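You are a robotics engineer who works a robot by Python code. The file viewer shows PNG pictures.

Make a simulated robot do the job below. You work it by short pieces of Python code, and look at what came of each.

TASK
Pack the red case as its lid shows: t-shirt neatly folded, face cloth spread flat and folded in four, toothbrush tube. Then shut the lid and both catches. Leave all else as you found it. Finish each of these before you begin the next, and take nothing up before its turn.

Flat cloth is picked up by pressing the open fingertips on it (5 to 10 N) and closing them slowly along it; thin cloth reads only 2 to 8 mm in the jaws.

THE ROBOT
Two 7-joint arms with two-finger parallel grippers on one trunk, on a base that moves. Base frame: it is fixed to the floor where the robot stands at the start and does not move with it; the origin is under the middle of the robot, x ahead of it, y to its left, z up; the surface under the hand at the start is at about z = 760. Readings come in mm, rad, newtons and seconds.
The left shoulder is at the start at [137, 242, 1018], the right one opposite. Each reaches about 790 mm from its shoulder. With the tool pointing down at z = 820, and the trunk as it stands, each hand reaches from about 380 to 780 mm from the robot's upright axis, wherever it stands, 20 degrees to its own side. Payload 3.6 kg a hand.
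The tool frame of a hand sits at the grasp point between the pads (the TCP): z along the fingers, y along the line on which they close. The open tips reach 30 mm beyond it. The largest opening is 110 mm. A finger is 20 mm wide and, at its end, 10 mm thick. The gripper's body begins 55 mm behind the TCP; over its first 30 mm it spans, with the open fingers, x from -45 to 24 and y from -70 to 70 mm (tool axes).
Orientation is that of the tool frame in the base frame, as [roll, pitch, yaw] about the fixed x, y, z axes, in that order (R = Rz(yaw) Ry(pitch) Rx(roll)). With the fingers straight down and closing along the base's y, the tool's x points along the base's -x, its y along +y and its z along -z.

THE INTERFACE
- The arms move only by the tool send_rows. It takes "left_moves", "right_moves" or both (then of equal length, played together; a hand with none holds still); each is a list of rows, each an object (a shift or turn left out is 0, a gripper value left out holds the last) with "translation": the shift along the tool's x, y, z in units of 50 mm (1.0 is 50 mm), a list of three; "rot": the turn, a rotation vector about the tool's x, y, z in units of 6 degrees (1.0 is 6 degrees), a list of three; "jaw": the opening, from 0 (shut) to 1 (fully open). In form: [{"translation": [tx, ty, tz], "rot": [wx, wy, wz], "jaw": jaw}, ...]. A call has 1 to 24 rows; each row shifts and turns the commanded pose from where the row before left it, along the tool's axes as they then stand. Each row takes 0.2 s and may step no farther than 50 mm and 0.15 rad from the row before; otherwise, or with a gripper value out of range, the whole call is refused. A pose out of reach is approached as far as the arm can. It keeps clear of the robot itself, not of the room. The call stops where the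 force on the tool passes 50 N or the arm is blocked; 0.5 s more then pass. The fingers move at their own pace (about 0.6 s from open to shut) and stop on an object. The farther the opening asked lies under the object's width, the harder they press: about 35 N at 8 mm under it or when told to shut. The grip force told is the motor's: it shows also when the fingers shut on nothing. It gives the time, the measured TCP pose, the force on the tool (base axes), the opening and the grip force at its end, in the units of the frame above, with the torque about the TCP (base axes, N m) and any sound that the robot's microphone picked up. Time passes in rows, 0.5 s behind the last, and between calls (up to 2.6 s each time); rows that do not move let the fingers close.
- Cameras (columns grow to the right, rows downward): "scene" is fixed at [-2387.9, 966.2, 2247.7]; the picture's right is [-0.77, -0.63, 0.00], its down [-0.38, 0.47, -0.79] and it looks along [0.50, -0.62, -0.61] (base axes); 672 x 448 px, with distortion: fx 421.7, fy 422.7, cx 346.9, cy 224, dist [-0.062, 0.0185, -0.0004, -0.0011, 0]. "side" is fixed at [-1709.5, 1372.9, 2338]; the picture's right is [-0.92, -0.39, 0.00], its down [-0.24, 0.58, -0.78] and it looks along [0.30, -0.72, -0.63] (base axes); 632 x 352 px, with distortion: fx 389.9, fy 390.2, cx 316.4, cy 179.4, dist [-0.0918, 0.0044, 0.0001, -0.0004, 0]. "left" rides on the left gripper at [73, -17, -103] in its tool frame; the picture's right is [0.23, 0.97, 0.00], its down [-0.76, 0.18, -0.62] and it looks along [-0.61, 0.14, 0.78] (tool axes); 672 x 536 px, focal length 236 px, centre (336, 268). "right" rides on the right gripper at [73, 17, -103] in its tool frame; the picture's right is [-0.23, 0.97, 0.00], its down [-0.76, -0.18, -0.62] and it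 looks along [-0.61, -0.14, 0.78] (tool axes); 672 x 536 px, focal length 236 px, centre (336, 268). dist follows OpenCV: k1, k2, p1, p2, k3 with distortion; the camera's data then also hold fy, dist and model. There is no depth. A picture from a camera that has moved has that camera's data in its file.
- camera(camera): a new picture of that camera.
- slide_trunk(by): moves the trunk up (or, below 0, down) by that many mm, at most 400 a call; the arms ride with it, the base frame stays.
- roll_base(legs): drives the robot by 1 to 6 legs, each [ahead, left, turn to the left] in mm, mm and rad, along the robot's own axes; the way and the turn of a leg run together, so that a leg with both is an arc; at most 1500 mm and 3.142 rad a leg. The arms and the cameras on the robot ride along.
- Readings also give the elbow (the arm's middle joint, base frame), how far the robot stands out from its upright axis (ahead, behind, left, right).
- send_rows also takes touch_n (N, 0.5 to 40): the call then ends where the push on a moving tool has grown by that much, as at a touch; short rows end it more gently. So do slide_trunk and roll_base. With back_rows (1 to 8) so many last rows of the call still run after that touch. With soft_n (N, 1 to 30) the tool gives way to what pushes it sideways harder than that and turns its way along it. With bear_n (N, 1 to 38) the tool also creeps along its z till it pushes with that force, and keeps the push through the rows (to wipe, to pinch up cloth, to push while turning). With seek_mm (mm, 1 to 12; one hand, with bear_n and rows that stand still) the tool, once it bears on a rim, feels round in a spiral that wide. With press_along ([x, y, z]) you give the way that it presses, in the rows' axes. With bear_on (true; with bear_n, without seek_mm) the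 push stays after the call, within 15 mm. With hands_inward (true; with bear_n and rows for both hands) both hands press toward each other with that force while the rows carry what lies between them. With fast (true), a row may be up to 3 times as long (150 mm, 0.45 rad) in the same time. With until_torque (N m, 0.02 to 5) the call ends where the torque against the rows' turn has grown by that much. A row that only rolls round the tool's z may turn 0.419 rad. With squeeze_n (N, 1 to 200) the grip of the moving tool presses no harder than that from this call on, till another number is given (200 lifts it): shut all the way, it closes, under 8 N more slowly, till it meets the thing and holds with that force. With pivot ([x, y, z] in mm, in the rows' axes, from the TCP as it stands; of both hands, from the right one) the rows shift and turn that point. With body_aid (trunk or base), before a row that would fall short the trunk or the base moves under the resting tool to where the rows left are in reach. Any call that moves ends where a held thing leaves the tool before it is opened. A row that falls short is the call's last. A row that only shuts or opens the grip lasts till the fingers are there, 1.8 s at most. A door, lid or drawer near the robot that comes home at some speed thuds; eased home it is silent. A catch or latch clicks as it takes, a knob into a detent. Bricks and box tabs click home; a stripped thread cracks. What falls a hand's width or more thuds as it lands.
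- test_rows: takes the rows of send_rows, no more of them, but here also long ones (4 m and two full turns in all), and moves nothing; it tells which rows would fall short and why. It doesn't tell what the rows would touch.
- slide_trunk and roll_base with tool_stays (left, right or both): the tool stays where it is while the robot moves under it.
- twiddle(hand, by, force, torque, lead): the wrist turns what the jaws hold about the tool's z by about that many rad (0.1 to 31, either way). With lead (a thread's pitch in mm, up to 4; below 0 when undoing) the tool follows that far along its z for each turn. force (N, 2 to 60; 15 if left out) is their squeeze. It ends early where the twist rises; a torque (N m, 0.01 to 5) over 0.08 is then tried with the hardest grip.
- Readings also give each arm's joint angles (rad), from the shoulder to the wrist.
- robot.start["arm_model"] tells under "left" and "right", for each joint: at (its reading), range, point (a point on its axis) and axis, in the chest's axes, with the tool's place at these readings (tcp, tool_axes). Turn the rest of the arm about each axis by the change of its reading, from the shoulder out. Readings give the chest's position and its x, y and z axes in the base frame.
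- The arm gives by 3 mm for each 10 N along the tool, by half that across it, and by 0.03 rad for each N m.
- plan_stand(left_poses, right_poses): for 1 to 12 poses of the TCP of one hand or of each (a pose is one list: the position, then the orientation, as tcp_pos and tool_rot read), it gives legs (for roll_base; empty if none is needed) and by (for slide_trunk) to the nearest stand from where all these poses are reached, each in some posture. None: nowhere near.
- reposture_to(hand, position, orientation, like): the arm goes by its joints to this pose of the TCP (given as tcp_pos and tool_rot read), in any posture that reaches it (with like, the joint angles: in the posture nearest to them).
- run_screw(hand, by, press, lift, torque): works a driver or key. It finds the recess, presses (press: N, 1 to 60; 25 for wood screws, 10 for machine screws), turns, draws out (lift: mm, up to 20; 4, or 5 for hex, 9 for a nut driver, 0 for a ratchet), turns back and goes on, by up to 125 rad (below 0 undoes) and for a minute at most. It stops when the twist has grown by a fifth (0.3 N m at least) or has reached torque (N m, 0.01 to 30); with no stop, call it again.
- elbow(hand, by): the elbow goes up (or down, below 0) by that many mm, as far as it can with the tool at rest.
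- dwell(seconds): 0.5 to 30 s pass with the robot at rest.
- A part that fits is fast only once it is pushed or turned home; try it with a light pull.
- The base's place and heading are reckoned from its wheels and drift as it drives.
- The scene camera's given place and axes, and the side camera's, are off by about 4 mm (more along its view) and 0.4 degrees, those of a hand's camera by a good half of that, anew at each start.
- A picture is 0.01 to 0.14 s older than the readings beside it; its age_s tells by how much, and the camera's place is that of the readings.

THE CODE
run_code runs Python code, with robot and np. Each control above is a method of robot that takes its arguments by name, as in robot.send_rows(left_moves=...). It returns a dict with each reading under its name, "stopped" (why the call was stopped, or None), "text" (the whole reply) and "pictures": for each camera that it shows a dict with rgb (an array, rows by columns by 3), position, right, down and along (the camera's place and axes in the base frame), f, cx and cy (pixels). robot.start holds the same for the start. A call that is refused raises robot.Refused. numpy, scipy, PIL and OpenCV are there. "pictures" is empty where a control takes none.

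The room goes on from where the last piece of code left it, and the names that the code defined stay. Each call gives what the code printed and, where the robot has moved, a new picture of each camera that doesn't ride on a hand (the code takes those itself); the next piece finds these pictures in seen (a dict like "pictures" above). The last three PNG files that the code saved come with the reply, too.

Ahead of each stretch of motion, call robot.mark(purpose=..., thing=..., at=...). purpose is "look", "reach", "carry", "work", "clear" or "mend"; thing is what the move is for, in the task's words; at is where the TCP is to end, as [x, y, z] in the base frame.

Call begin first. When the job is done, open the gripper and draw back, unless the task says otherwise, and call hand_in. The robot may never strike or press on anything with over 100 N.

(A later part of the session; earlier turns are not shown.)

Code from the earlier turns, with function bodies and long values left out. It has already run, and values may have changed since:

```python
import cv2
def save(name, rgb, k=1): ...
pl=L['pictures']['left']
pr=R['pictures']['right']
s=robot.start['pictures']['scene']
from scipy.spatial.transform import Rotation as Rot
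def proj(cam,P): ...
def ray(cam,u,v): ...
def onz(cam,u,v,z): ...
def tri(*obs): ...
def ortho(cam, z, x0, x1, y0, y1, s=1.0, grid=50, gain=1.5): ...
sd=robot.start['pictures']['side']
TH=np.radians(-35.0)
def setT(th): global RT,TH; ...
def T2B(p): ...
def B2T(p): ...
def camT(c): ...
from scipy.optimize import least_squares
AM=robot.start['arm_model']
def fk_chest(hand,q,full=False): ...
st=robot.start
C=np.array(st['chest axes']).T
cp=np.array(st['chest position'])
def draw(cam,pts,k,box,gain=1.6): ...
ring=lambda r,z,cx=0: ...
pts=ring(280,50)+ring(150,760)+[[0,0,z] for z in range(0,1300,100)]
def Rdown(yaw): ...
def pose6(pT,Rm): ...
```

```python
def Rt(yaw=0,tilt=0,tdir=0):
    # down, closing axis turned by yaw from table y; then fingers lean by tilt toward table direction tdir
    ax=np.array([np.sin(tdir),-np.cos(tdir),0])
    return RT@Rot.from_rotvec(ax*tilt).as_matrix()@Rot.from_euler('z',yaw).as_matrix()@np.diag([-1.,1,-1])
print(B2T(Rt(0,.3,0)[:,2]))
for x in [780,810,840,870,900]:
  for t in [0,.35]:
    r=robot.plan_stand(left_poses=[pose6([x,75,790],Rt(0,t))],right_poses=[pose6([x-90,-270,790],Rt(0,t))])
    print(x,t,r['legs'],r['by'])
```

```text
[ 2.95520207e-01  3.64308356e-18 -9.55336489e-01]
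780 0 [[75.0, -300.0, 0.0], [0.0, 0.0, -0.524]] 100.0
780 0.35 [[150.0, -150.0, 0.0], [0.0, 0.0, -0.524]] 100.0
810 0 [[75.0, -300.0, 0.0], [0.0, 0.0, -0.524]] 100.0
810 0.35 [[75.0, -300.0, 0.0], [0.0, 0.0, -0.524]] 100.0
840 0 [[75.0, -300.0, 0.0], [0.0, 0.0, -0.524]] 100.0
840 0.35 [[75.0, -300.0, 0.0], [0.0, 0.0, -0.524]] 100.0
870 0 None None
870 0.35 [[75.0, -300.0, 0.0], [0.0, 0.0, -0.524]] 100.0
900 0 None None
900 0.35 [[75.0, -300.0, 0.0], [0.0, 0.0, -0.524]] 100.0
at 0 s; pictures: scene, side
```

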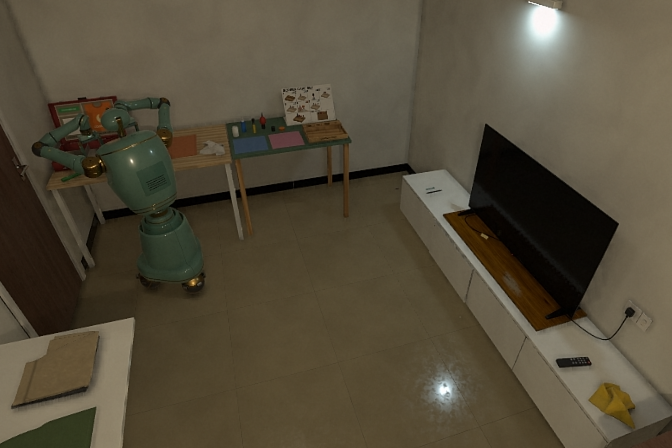

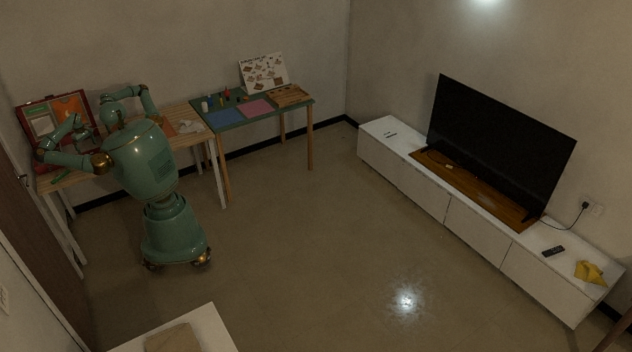

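```python
S=dict(robot.start)
def upd(r,show=True):
    for k,v in r.items():
        if k not in('pictures',): S[k]=v
    if show: status(r)
    return r
def poseB(h): return np.array(S[h+'_tcp_pos'],float), Rot.from_euler('xyz',S[h+'_tool_rot']).as_matrix()
def poseT(h):
    p,Rm=poseB(h); return B2T(p), RT.T@Rm
def baseT():
    x,y,a=S['robot x, y, heading']; p=B2T([x,y,0]); return np.array([p[0],p[1],a-TH])
def status(r=None):
    if r is not None and r.get('stopped'): print('STOPPED:',r['stopped'])
    if r is not None:
        extra=[l for l in r['text'].split('\n') if not any(l.startswith(k) for k in ['time','left_','right_','trunk travel','robot x','stands out','chest'])]
        if extra: print('|'.join(extra))
    for h in ['left','right']:
        p,Rm=poseT(h)
        print(h,'T',np.round(p,1),'z',np.round(Rm[:,2],2),'y',np.round(Rm[:,1],2),'F',np.round(B2T(S[h+'_wrist_force']),1),'w',S[h+'_gripper_width'],'g',S[h+'_finger_force'],'q',np.round(S[h+'_joint angles'],2))
    print('base',np.round(baseT(),3),'chest',np.round(B2T(S['chest position']),1),'t',S['time'])
def leg_to(x,y,a):
    b=baseT(); d=np.array([x-b[0],y-b[1]]); th=a-b[2]
    ang=-(b[2]+th/2); c,s_=np.cos(ang),np.sin(ang)
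    d=np.array([c*d[0]-s_*d[1],s_*d[0]+c*d[1]])/np.sinc(th/2/np.pi)
    return [float(d[0]),float(d[1]),float(th)]
def cam(n): return camT(robot.camera(camera=n)['pictures'][n])
def mark(p,t,at): robot.mark(purpose=p,thing=t,at=[float(v) for v in T2B(at)])
mark('reach','t-shirt',[413,22,1012])
r=upd(robot.roll_base(legs=[leg_to(20,-95,0)]))
cl=cam('left'); cr=cam('right'); cs=cam('scene'); cd=cam('side')
save('a.png',ortho(cl,760,250,1000,-700,800,1)); save('b.png',ortho(cr,760,250,1000,-700,800,1))
save('c.png',np.vstack([draw(cd,[],6,(0,70,220,200)),draw(cs,[],6,(30,80,250,200))]))
```

```text
left T [ 413.9   24.  1012.7] z [-0.  0. -1.] y [-0.01  1.    0.  ] F [-0.5  0.2  0.1] w 110.0 g 0.0 q [ 2.26  0.6  -1.28  2.14 -1.86  2.27 -2.31]
right T [ 413.9 -226.  1018. ] z [ 0.    0.01 -1.  ] y [-0.    1.    0.01] F [ 0.  -0.4  0.3] w 110.0 g 0.0 q [ 2.38  0.68 -1.38  2.16 -1.74  2.16 -2.32]
base [ 1.9593e+01 -9.4930e+01  5.0000e-03] chest [ 140.2  -94.6 1024.4] t 2.3
at 2 s; pictures: scene, side, a.png, b.png, c.png
```

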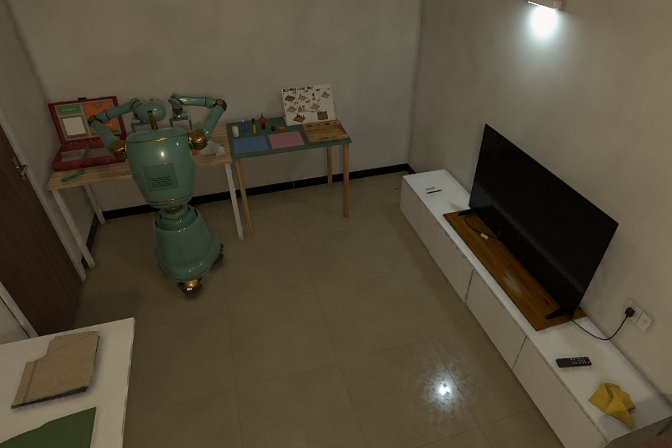

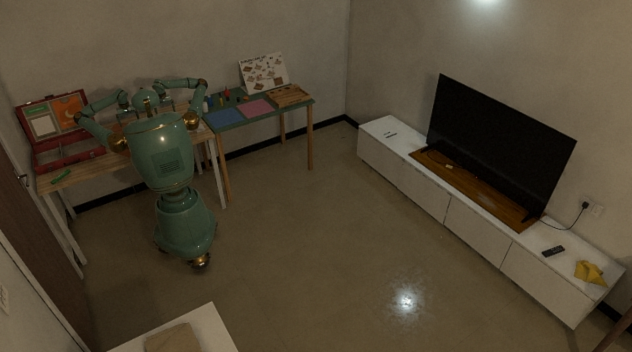

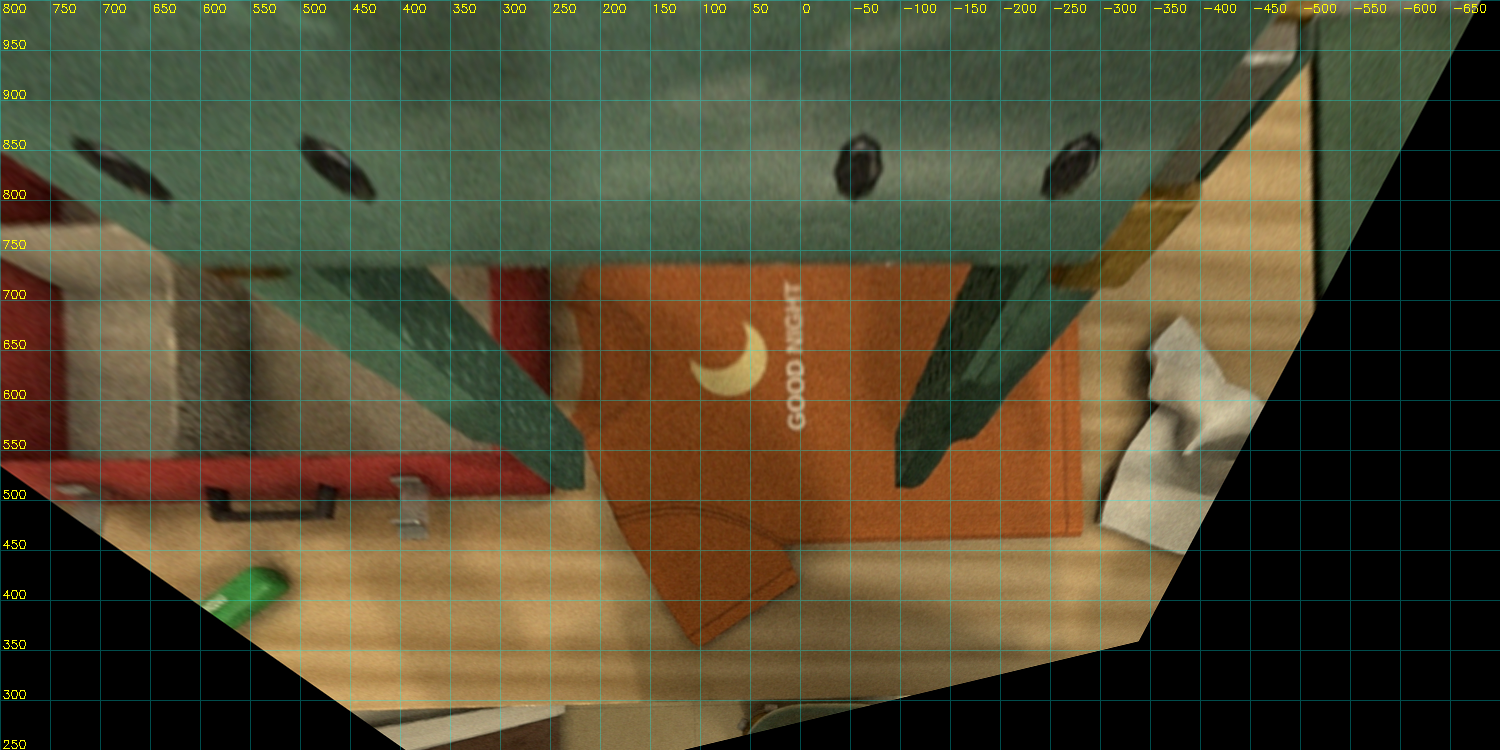

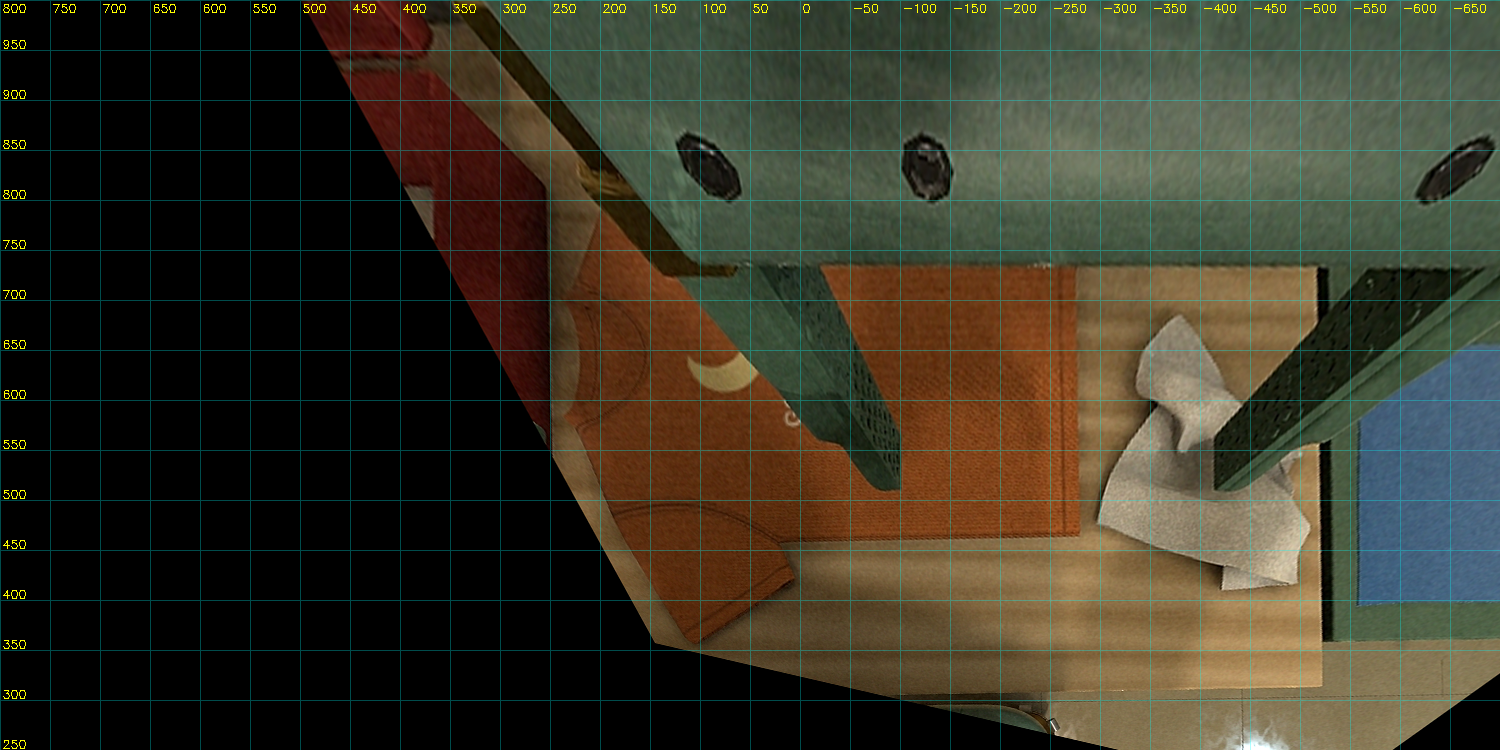

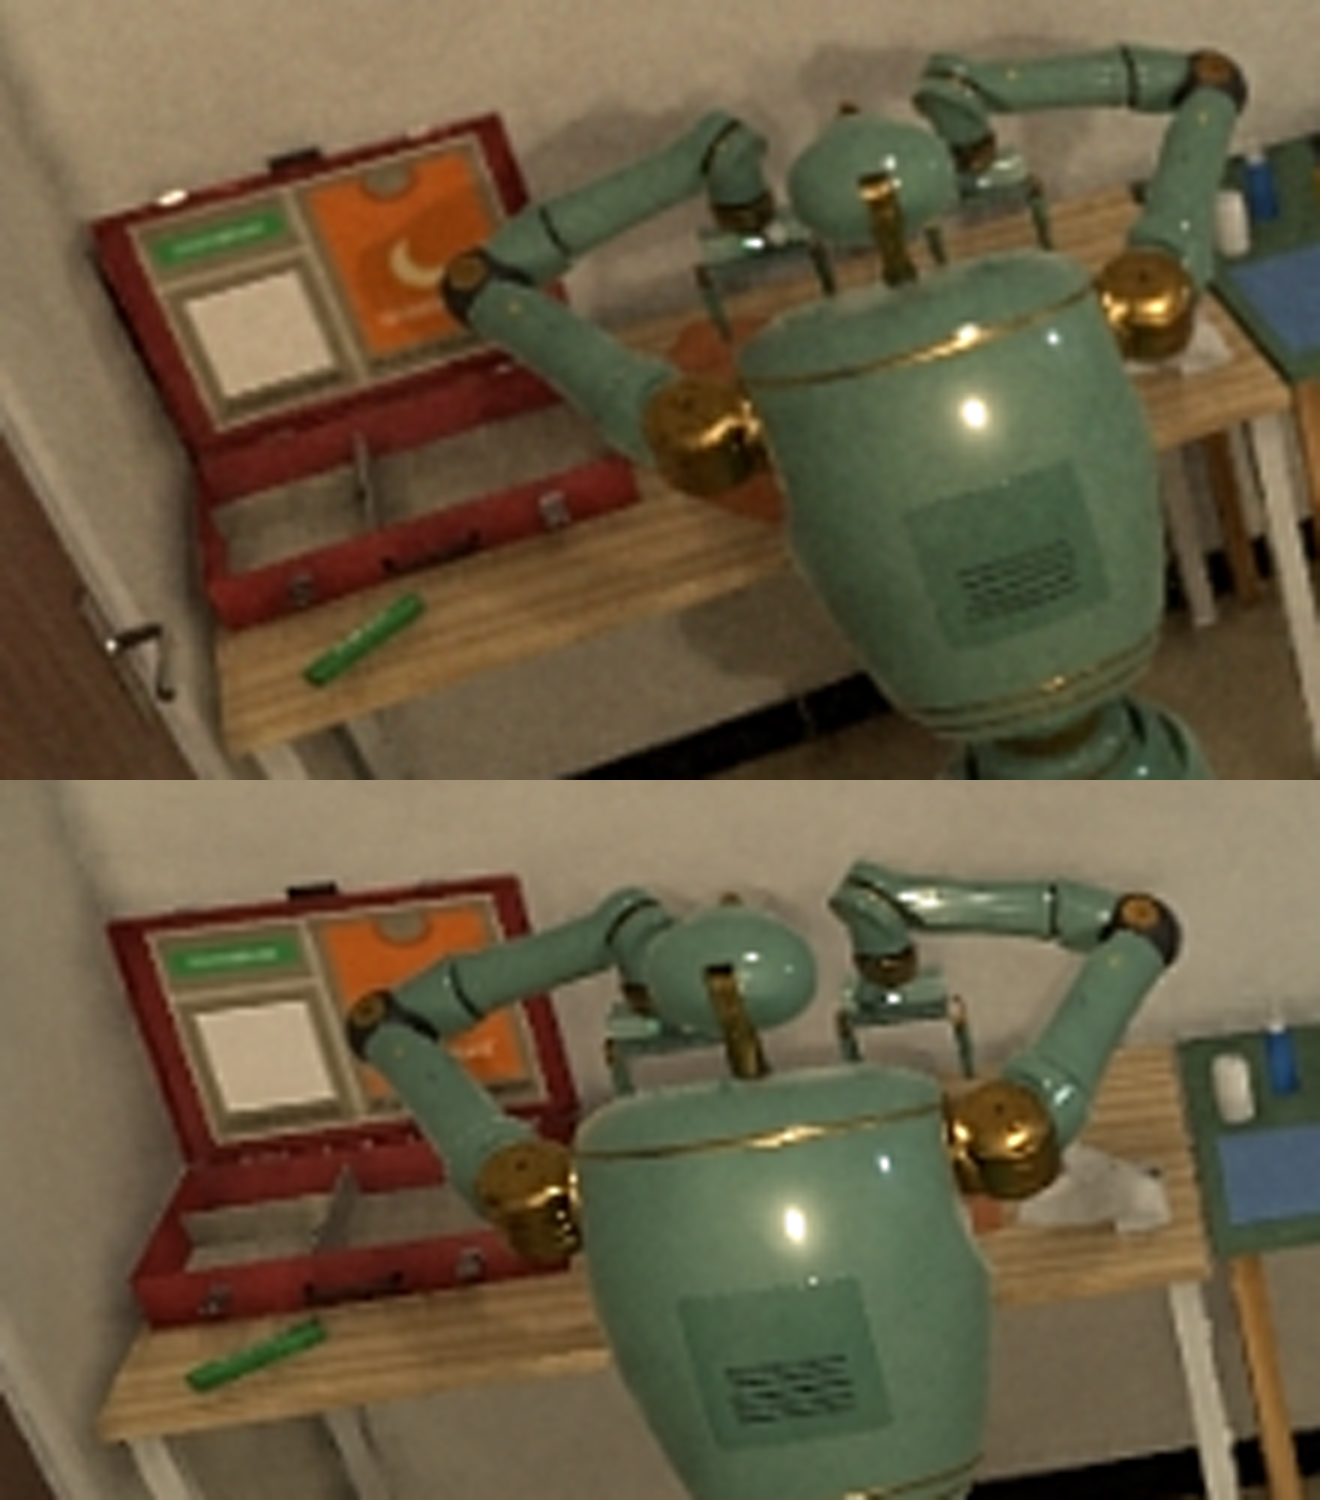

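```python
setT(np.radians(-33.5))
cl=cam('left'); cr=cam('right')
save('a.png',ortho(cl,762,300,760,-350,350,2,gain=1.8)); save('b.png',ortho(cr,762,300,760,-560,250,2,gain=1.8))
from scipy.interpolate import PchipInterpolator, CubicSpline
from scipy.spatial.transform import Slerp, RotationSpline
D0=np.diag([-1.,1,-1])
def Ro(yaw=0,tilt=0,tdir=0):
    "degrees, table frame: tool down, yawed; then fingers lean by tilt toward direction tdir"
    yaw,tilt,tdir=np.radians([yaw,tilt,tdir])
    ax=np.array([np.sin(tdir),-np.cos(tdir),0])
    return Rot.from_rotvec(ax*tilt).as_matrix()@Rot.from_euler('z',yaw).as_matrix()@D0
def tcp_of_tip(tip,Rm): return np.asarray(tip,float)-30*Rm[:,2]
def ease(n,kind='both'):
    t=np.arange(1,n+1)/n
    if kind=='both': return 0.35*t+0.65*(0.5-0.5*np.cos(np.pi*t))
    return t
def sample(h,wps,n,kind='both',ts=None):
    "wps: list of (p,R,jaw) in table frame; returns n poses"
    p0,R0=poseT(h); P=[p0]; Rs=[R0]; J=[JAW[h]]
    for w in wps:
        P.append(np.array(w[0],float) if w[0] is not None else P[-1]); Rs.append(w[1] if len(w)>1 and w[1] is not None else Rs[-1]); J.append(w[2] if len(w)>2 and w[2] is not None else J[-1])
    P=np.array(P); RR=Rot.from_matrix(np.array(Rs))
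    if ts is None:
        d=np.maximum(np.linalg.norm(np.diff(P,axis=0),axis=1),330*(RR[:-1].inv()*RR[1:]).magnitude())+1e-3
        t=np.r_[0,np.cumsum(d)]/d.sum()
    else: t=np.r_[0,ts]
    u=np.clip(ease(n,kind),0,1)
    return list(zip(PchipInterpolator(t,P)(u),Slerp(t,RR)(np.clip(u,0,t[-1])).as_matrix(),np.interp(u,t,J)))
def torows(h,poses):
    p,Rm=poseT(h); rows=[]
    for q,Rq,j in poses:
        rows.append({'translation':[float(v) for v in Rm.T@(q-p)/50],'rot':[float(v) for v in Rot.from_matrix(Rm.T@Rq).as_rotvec()/np.radians(6)],'jaw':float(np.clip(j,0,1))})
        p,Rm=q,Rq
    return rows
def okrows(rows,vmax=48,wmax=.145): return all(np.linalg.norm(r['translation'])*50<=vmax and np.linalg.norm(r['rot'])*np.radians(6)<=wmax for r in rows)
JAW={'left':1.0,'right':1.0}
def plan(L=None,R=None,n=None,v=45,kind='both',ts=None,nmin=2):
    for k in ([n] if n else range(nmin,100)):
        d={h+'_moves':torows(h,sample(h,w,k,kind,ts)) for h,w in (('left',L),('right',R)) if w}
        if n or all(okrows(r,v) for r in d.values()): return d
def test(d):
    n=len(next(iter(d.values())))
    if n>24:
        print('rows',n,'(first 24 tested)'); d={k:v[:24] for k,v in d.items()}
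    t=robot.test_rows(**d); print(n,'rows:',t['text']); return t
def send(d,show=True,**kw):
    n=len(next(iter(d.values()))); m=int(np.ceil(n/24)); c=int(np.ceil(n/m))
    for i in range(0,n,c):
        r=robot.send_rows(**{k:v[i:i+c] for k,v in d.items()},**kw); upd(r,False)
        for k,v in d.items():
            js=[x['jaw'] for x in v[i:i+c] if 'jaw' in x]
            if js: JAW[k.split('_')[0]]=js[-1]
        if r['stopped']: break
    if show or r['stopped']: status(r)
    return r
def chestT(base=None):
    C=RT.T@np.array(S['chest axes']).T; c=B2T(S['chest position'])
    if base is not None:
        b=baseT(); dR=Rot.from_euler('z',base[2]-b[2]).as_matrix()
        c=dR@(c-np.r_[b[:2],0])+np.r_[base[0],base[1],0]; C=dR@C
    return c,C
def ik(h,p,Rm,q0=None,base=None,w=2.0):
    c,C=chestT(base); q0=np.array(S[h+'_joint angles'] if q0 is None else q0,float)
    rg=np.array(AM[h]['range']); q0=np.clip(q0,rg[:,0]+.021,rg[:,1]-.021)
    pc=C.T@(np.asarray(p,float)-c); Rc=C.T@Rm
    def f(q):
        P,A=fk_chest(h,q); return np.r_[P-pc,300*cv2.Rodrigues(Rc.T@A)[0].ravel(),w*(q-q0)]
    r=least_squares(f,q0,bounds=(rg[:,0]+.02,rg[:,1]-.02)); e=f(r.x)
    pts=[C@x+c for x in fk_chest(h,r.x,True)[2]]
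    return r.x,np.linalg.norm(e[:3]),np.linalg.norm(e[3:6])/300,pts
def iktrack(h,poses,base=None,q=None,every=3):
    for i,(p,Rm,*_) in enumerate(poses):
        q,e,er,pts=ik(h,p,Rm,q,base)
        if i%every==0 or i==len(poses)-1 or e>3: print(h,i,np.round(p),'err %.0f %.2f'%(e,er),np.round(q,2),'elbow',np.round(pts[3]))
    return q
status()
for yl in [0,60,90,-60,-90]:
    print(yl); test(plan(L=[([390,70,810],Ro(yl),.45)])); test(plan(R=[([475,-270,810],Ro(-yl),.45)]))
```

```text
left T [ 414.4   13.2 1012.7] z [ 0.  0. -1.] y [0.02 1.   0.  ] F [-0.5  0.3  0.1] w 110.0 g 0.0 q [ 2.26  0.6  -1.28  2.14 -1.86  2.27 -2.31]
right T [ 407.8 -236.7 1018. ] z [ 0.01  0.01 -1.  ] y [0.02 1.   0.01] F [-0.  -0.4  0.3] w 110.0 g 0.0 q [ 2.38  0.68 -1.38  2.16 -1.74  2.16 -2.32]
base [ 1.7101e+01 -9.5410e+01 -2.1000e-02] chest [ 137.7  -98.2 1024.4] t 2.3
0
7 rows: every row is in reach
7 rows: every row is in reach
60
10 rows: every row is in reach
10 rows: every row is in reach
90
16 rows: every row is in reach
15 rows: every row is in reach
-60
10 rows: every row is in reach
11 rows: right hand would fall short: row 9, 10, 11 (row 9: joint 7 at its end (1 is at the shoulder); short by 18.0 mm and 0.087 rad; another posture of the arm reaches the last pose; with body_aid the robot looks for a place from which the rows are in reach)
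-90
15 rows: left hand would fall short: row 10, 11, 12, 13, 14, 15 (row 10: joint 7 at its end (1 is at the shoulder); short by 11.0 mm and 0.087 rad; the last pose is in reach with the trunk moved by 50.0 mm; with body_aid the robot looks for a place from which the rows are in reach)
16 rows: right hand would fall short: row 9, 10, 11, 12, 13, 14, 15, 16 (row 9: joint 7 at its end (1 is at the shoulder); short by 18.0 mm and 0.122 rad; another posture of the arm reaches the last pose; with body_aid the robot looks for a place from which the rows are in reach)
at 2 s; pictures: scene, side, a.png, b.png
```

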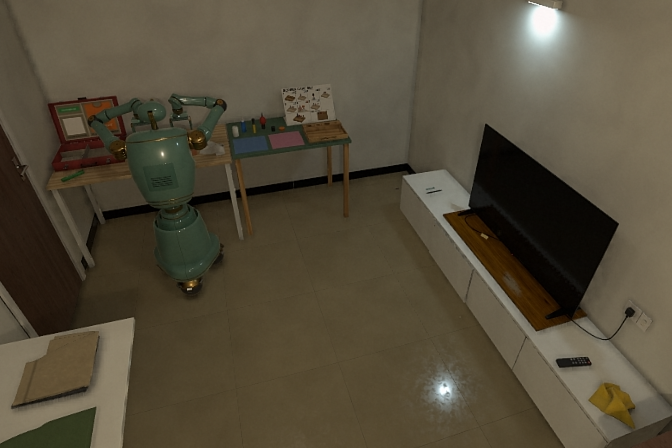

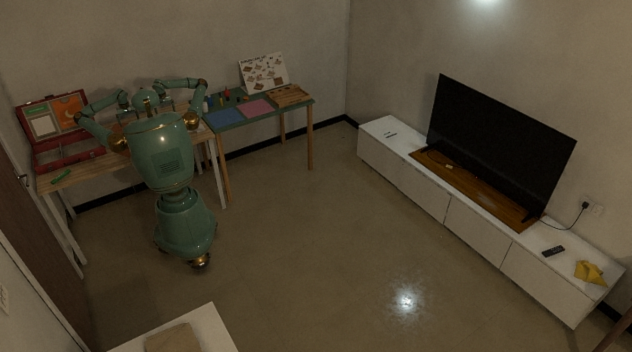

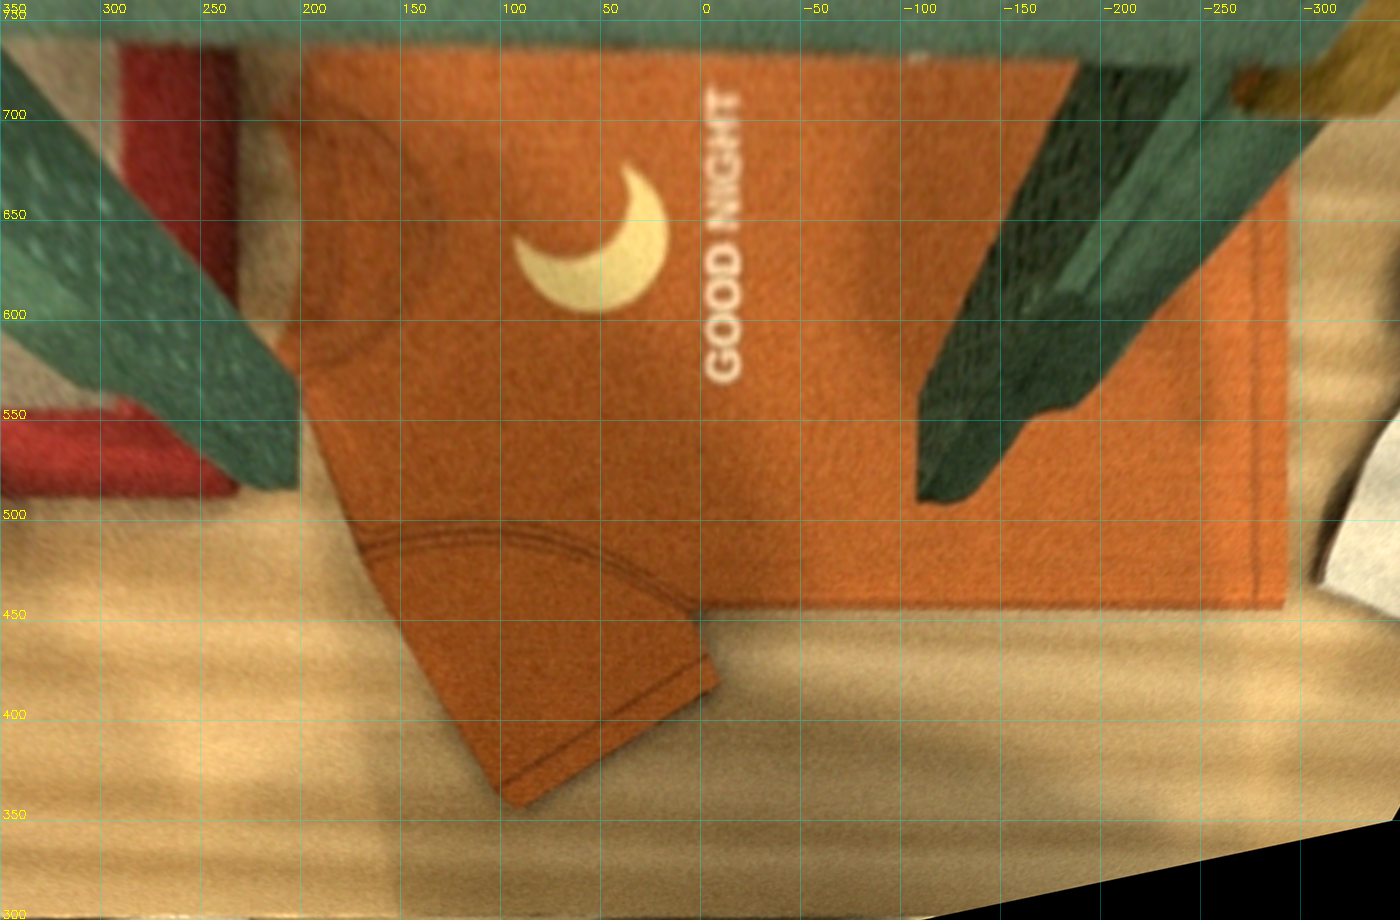

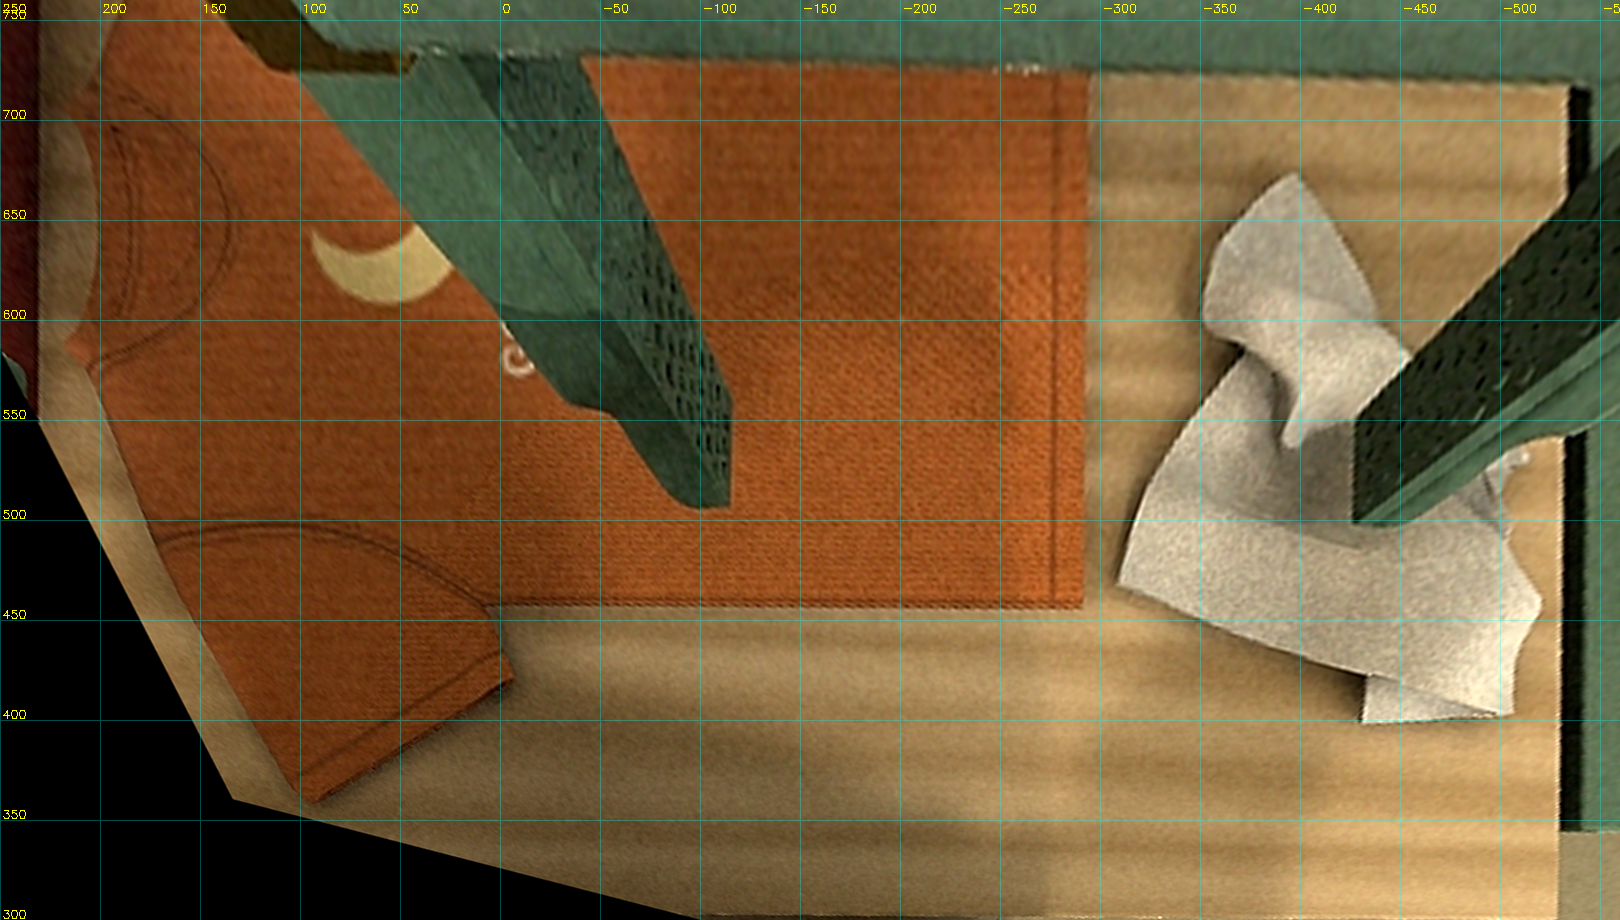

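```python
ZT=761
for d,t in [(90,15),(110,20),(120,25)]:
    Lw=[([385,76,850],Ro(90),.4),([385,76,792],Ro(90)),([385-d,76,800],Ro(90,t,180))]
    Rw=[([478,-270,850],Ro(-90),.4),([478,-270,792],Ro(-90)),([478-d,-270,800],Ro(-90))]
    test(plan(Lw,Rw,n=24))
ql=iktrack('left',sample('left',Lw,24),every=6); qr=iktrack('right',sample('right',Rw,24),every=6)
for bx in [60,80]:
  for d in [90,110]:
    for h,p,Rm,q in [('left',[905-d,76,792],Ro(90),ql),('right',[812-d,-270,792],Ro(-90),qr)]:
        q,e,er,pts=ik(h,p,Rm,q,base=[bx,-110,np.radians(-6)],w=.5); print(bx,d,h,round(e,1),round(er,3),np.round(q,2))
```

```text
24 rows: left hand would fall short: row 16, 17, 18, 22, 23, 24 (row 16: joint 4 at its end (1 is at the shoulder); short by 10.0 mm and 0.052 rad; the last pose is in reach with the trunk moved by 100.0 mm; with body_aid the robot looks for a place from which the rows are in reach)
24 rows: left hand would fall short: row 16, 17, 18, 21, 22, 23, 24 (row 16: joint 4 at its end (1 is at the shoulder); short by 20.0 mm and 0.105 rad; the last pose is in reach with the trunk moved by 100.0 mm; with body_aid the robot looks for a place from which the rows are in reach)
right hand would fall short: row 24 (row 24: joint 4 at its end (1 is at the shoulder); short by 14.0 mm and 0.0 rad; the last pose is in reach with the trunk moved by 50.0 mm; with body_aid the robot looks for a place from which the rows are in reach)
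24 rows: left hand would fall short: row 15, 16, 17, 21, 22, 23, 24 (row 15: joint 4 at its end (1 is at the shoulder); short by 11.0 mm and 0.052 rad; the last pose is in reach with the trunk moved by 100.0 mm; with body_aid the robot looks for a place from which the rows are in reach)
right hand would fall short: row 23, 24 (row 23: joint 4 at its end (1 is at the shoulder); short by 4.0 mm and 0.0 rad; the last pose is in reach with the trunk moved by 50.0 mm; with body_aid the robot looks for a place from which the rows are in reach)
left 0 [ 413.   16. 1013.] err 0 0.00 [ 2.26  0.61 -1.27  2.15 -1.86  2.27 -2.28] elbow [ 416.  294. 1121.]
left 6 [399.  46. 994.] err 0 0.00 [ 2.19  0.72 -1.22  2.27 -1.88  2.3  -1.81] elbow [ 405.  322. 1099.]
left 12 [387.  72. 911.] err 0 0.00 [ 1.91  0.84 -1.21  2.48 -2.08  2.24 -1.05] elbow [ 393.  353. 1031.]
left 14 [385.  76. 871.] err 7 0.01 [ 1.79  0.85 -1.25  2.49 -2.21  2.22 -0.82] elbow [ 390.  356. 1001.]
left 15 [385.  76. 851.] err 9 0.02 [ 1.72  0.86 -1.27  2.49 -2.28  2.21 -0.71] elbow [388. 356. 985.]
left 16 [385.  76. 809.] err 9 0.02 [ 1.6   0.87 -1.34  2.49 -2.41  2.14 -0.69] elbow [380. 359. 959.]
left 17 [384.  76. 792.] err 4 0.01 [ 1.55  0.88 -1.36  2.49 -2.44  2.11 -0.69] elbow [374. 361. 948.]
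left 18 [373.  76. 792.] err 0 0.00 [ 1.54  0.88 -1.35  2.49 -2.36  2.11 -0.69] elbow [373. 362. 946.]
left 20 [329.  76. 794.] err 9 0.02 [ 1.47  0.86 -1.31  2.49 -2.24  2.15 -0.67] elbow [372. 358. 932.]
left 21 [304.  76. 796.] err 17 0.04 [ 1.43  0.84 -1.29  2.49 -2.2   2.18 -0.66] elbow [372. 353. 921.]
left 22 [283.  76. 798.] err 26 0.05 [ 1.38  0.82 -1.27  2.49 -2.18  2.21 -0.65] elbow [371. 348. 910.]
left 23 [265.  76. 800.] err 33 0.07 [ 1.34  0.8  -1.25  2.49 -2.17  2.23 -0.64] elbow [370. 343. 899.]
right 0 [ 411. -238. 1018.] err 0 0.00 [ 2.38  0.68 -1.39  2.15 -1.75  2.16 -2.3 ] elbow [ 377. -519. 1141.]
right 6 [ 443. -254.  999.] err 0 0.00 [ 2.32  0.72 -1.44  2.1  -1.85  2.17 -1.97] elbow [ 378. -529. 1124.]
right 12 [ 473. -268.  917.] err 0 0.00 [ 2.09  0.77 -1.47  2.13 -2.04  2.08 -1.3 ] elbow [ 387. -541. 1066.]
right 18 [ 472. -270.  792.] err 0 0.00 [ 1.77  0.79 -1.55  2.18 -2.3   1.9  -0.82] elbow [ 385. -546.  987.]
right 22 [ 378. -270.  798.] err 6 0.01 [ 1.73  0.84 -1.52  2.49 -2.35  1.98 -0.59] elbow [ 374. -557.  979.]
right 23 [ 358. -270.  800.] err 19 0.04 [ 1.69  0.81 -1.48  2.49 -2.36  2.04 -0.6 ] elbow [ 378. -550.  969.]
60 90 left 0.0 0.0 [ 1.81  0.29 -1.43  0.53 -2.31  1.88 -1.83]
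60 90 right 0.0 0.0 [ 1.82  0.19 -1.53  0.97 -2.25  1.87 -1.49]
60 110 left 0.0 0.0 [ 1.79  0.42 -1.43  0.81 -2.33  1.9  -1.7 ]
60 110 right 0.0 0.0 [ 1.81  0.26 -1.53  1.13 -2.26  1.88 -1.41]
80 90 left 0.0 0.0 [ 1.79  0.42 -1.43  0.81 -2.33  1.9  -1.7 ]
80 90 right 0.0 0.0 [ 1.81  0.26 -1.53  1.13 -2.26  1.88 -1.41]
80 110 left 0.0 0.0 [ 1.77  0.51 -1.42  1.   -2.34  1.92 -1.6 ]
80 110 right 0.0 0.0 [ 1.85  0.32 -1.6   1.26 -2.18  1.83 -1.3 ]
at 2 s; pictures: scene, side
```

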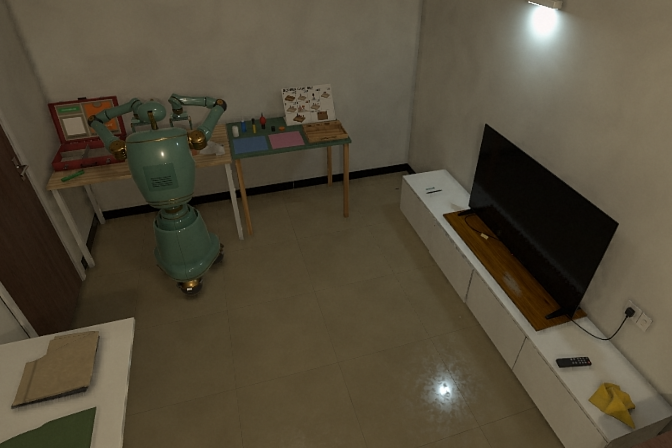

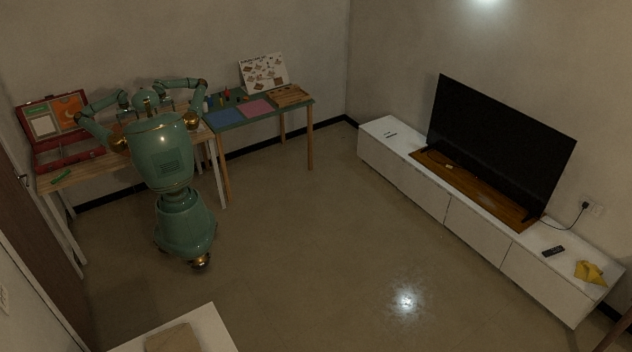

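```python
Lw=[([410,70,890],Ro(70),.5),([396,85,812],Ro(90),.4)]
Rw=[([478,-268,890],Ro(-70),.5),([491,-274,812],Ro(-90),.4)]
d=plan(Lw,Rw); t=test(d)
if 'every row' in t['text']:
    mark('reach','t-shirt',[396,85,812]); send(d)
    cl=cam('left'); cr=cam('right')
    save('a.png',np.hstack([cl['rgb'],cr['rgb']]),1.3)
    save('b.png',np.hstack([ortho(cl,762,300,520,-20,220,3,gain=1.8),ortho(cr,762,380,600,-400,-160,3,gain=1.8)]))
```

```text
16 rows: every row is in reach
left joints allow a turn about the tool's z of: [2.618, -4.014]|right joints allow a turn about the tool's z of: [4.363, -2.269]
left T [396.1  85.  812.2] z [-0. -0. -1.] y [-1.  0.  0.] F [-0.3  0.4  0.2] w 42.8 g 0.0 q [ 1.63  0.92 -1.35  2.51 -2.39  2.1  -0.71]
right T [ 490.3 -273.7  812.7] z [-0. -0. -1.] y [ 1.  0. -0.] F [0.1 0.1 0.1] w 44.0 g 0.0 q [ 1.85  0.78 -1.56  2.11 -2.23  1.91 -0.88]
base [ 1.7101e+01 -9.5410e+01 -2.1000e-02] chest [ 137.6  -97.9 1024.9] t 7.2
at 7 s; pictures: scene, side, a.png, b.png
```

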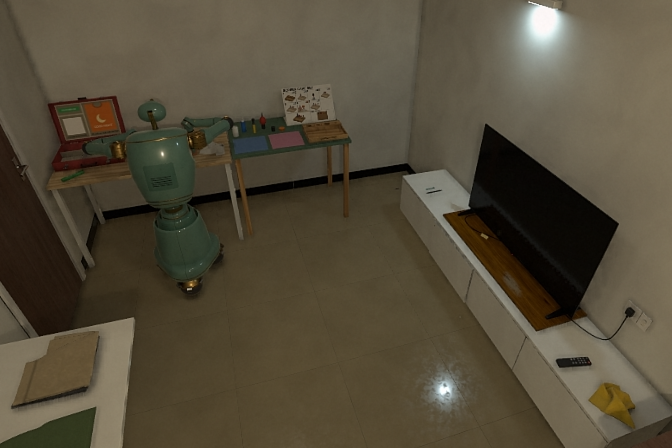

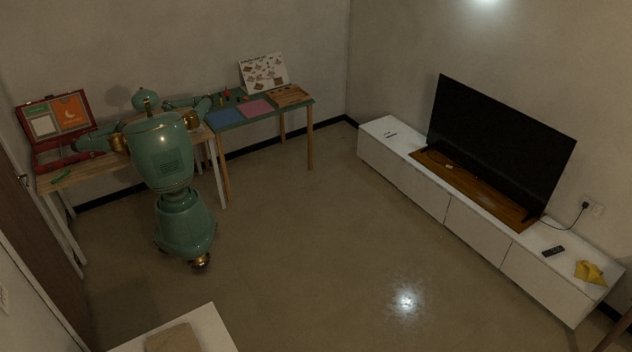

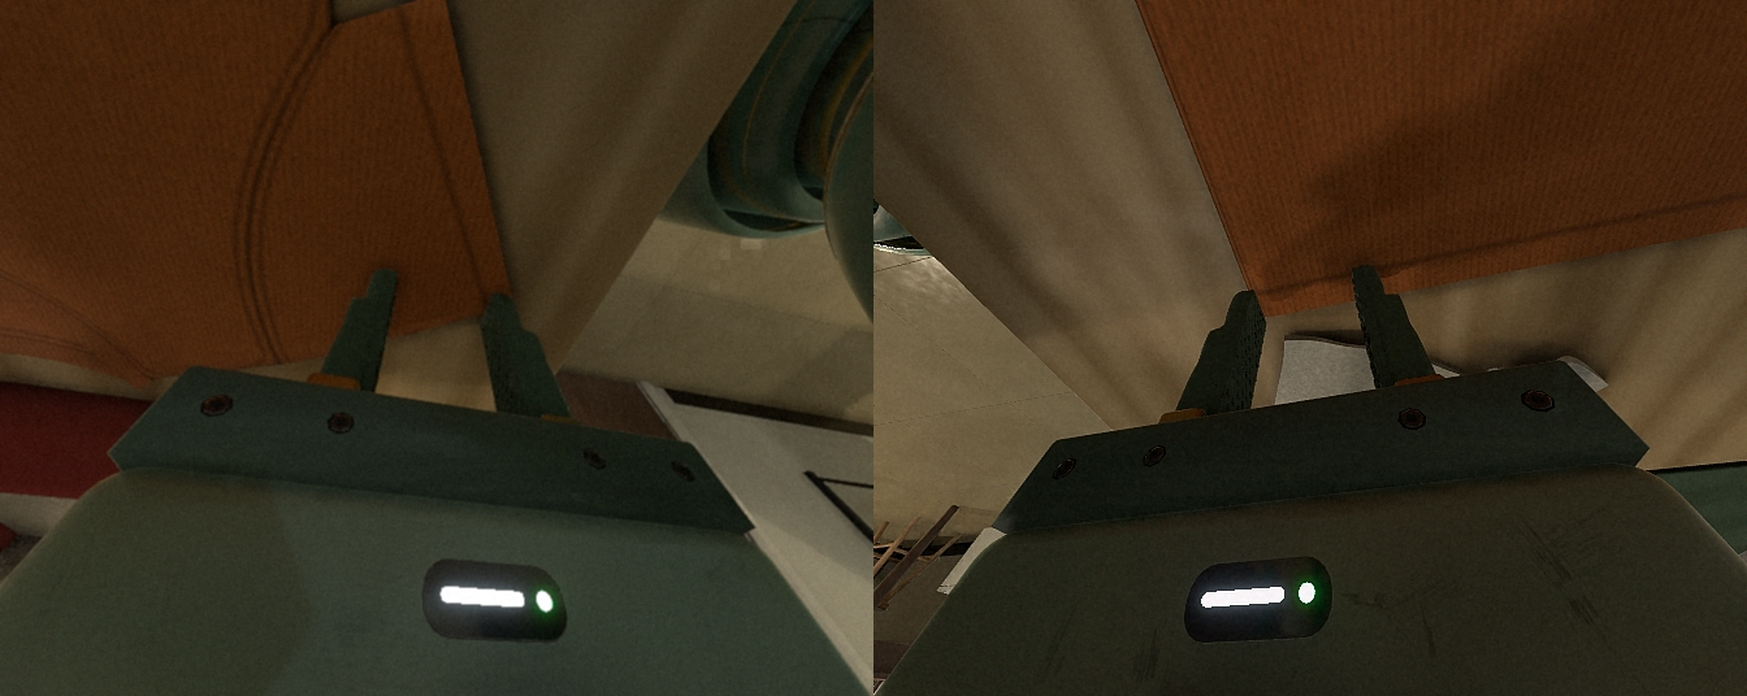

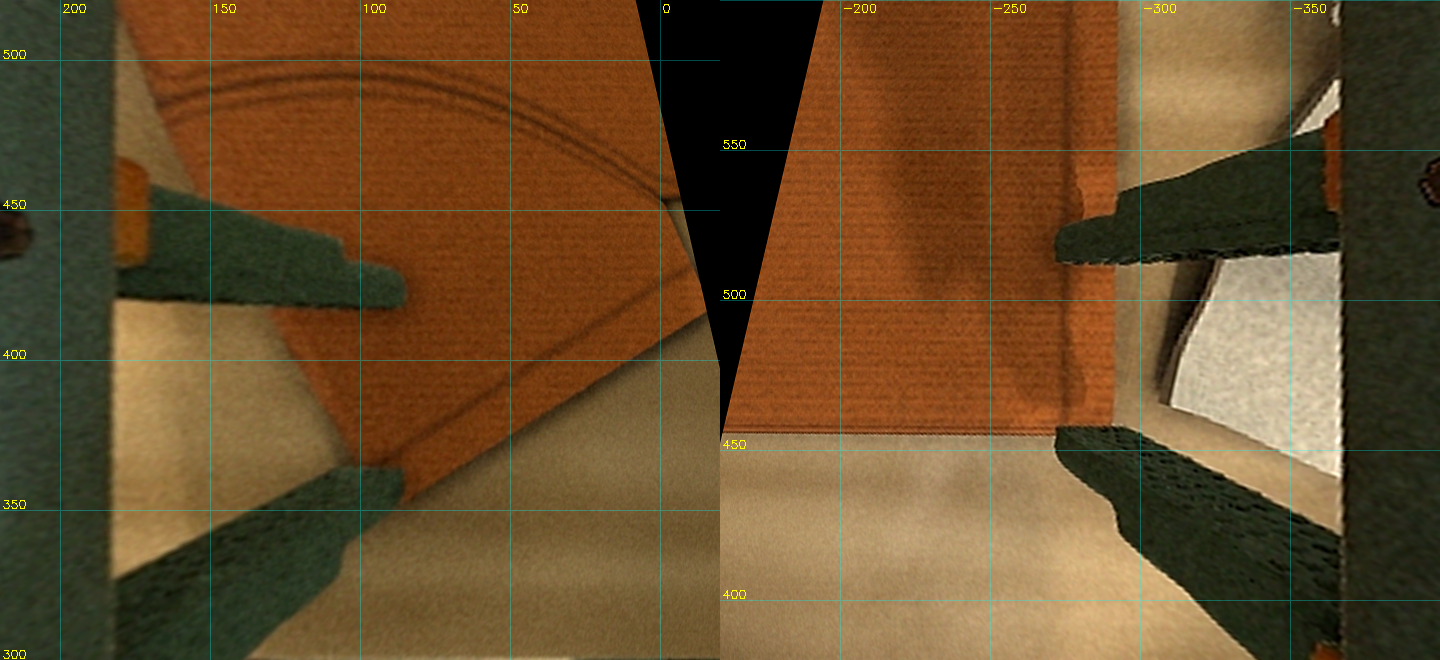

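```python
def still(n,j=None):
    return [({'translation':[0,0,0],'rot':[0,0,0]}|({} if j is None else {'jaw':float(j)})) for _ in range(n)]
def closing(j0,n=8,pre=3,post=2):
    return still(pre,j0)+[{'translation':[0,0,0],'rot':[0,0,0],'jaw':float(j)} for j in np.linspace(j0,0,n+1)[1:]]+still(post,0)
def shots(g=1.6,k=1.3,name='a.png'):
    global cl,cr
    cl=cam('left'); cr=cam('right')
    save(name,np.clip(np.hstack([cl['rgb'],cr['rgb']])*g,0,255).astype(np.uint8),k)
for u,v in [(826,170),(835,100),(873,40),(840,260),(873,320)]:
    dd=ray(cl,u/1.3,v/1.3); t=(-97-cl['position'][1])/dd[1]; print(np.round(dd,2),[np.round(cl['position']+dd*(z-cl['position'][2])/dd[2]) for z in (760,700,650)])
mark('reach','t-shirt',[393,85,791])
d=plan([([393,85,797],)],[([490,-274,797],)],n=2)
d={k:v+still(3,.4) for k,v in d.items()}
r=send(d,bear_n=7)
```

```text
[-0.74 -0.07 -0.66] [array([239.,  -4., 760.]), array([172., -11., 700.]), array([116., -16., 650.])]
[-0.69 -0.16 -0.7 ] [array([259., -25., 760.]), array([200., -39., 700.]), array([151., -50., 650.])]
[-0.67 -0.24 -0.7 ] [array([263., -41., 760.]), array([205., -61., 700.]), array([157., -78., 650.])]
[-0.82  0.06 -0.57] [array([190.,  27., 760.]), array([104.,  33., 700.]), array([ 33.,  38., 650.])]
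[-0.87  0.13 -0.48] [array([132.,  53., 760.]), array([ 23.,  69., 700.]), array([-67.,  82., 650.])]
left joints allow a turn about the tool's z of: [2.618, -4.014]|right joints allow a turn about the tool's z of: [4.189, -2.269]
left T [393.8  84.8 792.8] z [ 0. -0. -1.] y [-1.  0. -0.] F [ 0.7 -0.   8.3] w 43.0 g 0.1 q [ 1.58  0.93 -1.39  2.51 -2.44  2.06 -0.7 ]
right T [ 490.6 -273.9  794.2] z [ 0.01 -0.   -1.  ] y [ 1.   -0.    0.01] F [ 0.2 -0.6  9.6] w 44.0 g 0.0 q [ 1.81  0.78 -1.58  2.11 -2.27  1.87 -0.86]
base [ 1.7101e+01 -9.5410e+01 -2.1000e-02] chest [ 136.5  -97.9 1025.3] t 8.3
at 8 s; pictures: scene, side
```

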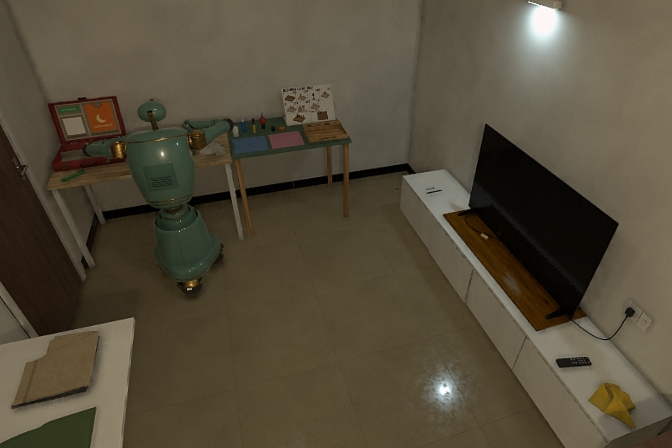

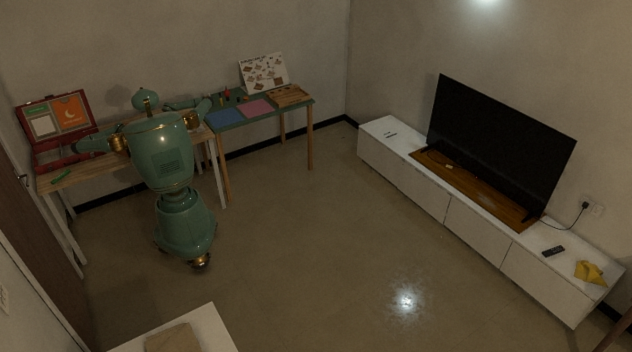

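```python
mark('work','t-shirt',[393,85,793])
r=send({'left_moves':closing(.4,8,0,2),'right_moves':closing(.4,8,0,2)},bear_n=7)
shots()
```

```text
left joints allow a turn about the tool's z of: [2.618, -4.014]|right joints allow a turn about the tool's z of: [4.189, -2.269]
left T [393.9  84.9 793. ] z [ 0. -0. -1.] y [-1. -0. -0.] F [-0.9  0.5  7. ] w 2.5 g 35.1 q [ 1.58  0.93 -1.39  2.51 -2.44  2.06 -0.69]
right T [ 490.  -273.8  794.1] z [ 0.01 -0.   -1.  ] y [ 1.   -0.    0.01] F [-0.9 -0.4  6.9] w 5.2 g 4.5 q [ 1.81  0.78 -1.58  2.11 -2.27  1.87 -0.85]
base [ 1.7101e+01 -9.5410e+01 -2.1000e-02] chest [ 136.5  -97.9 1025.1] t 17.2
at 17 s; pictures: scene, side, a.png
```

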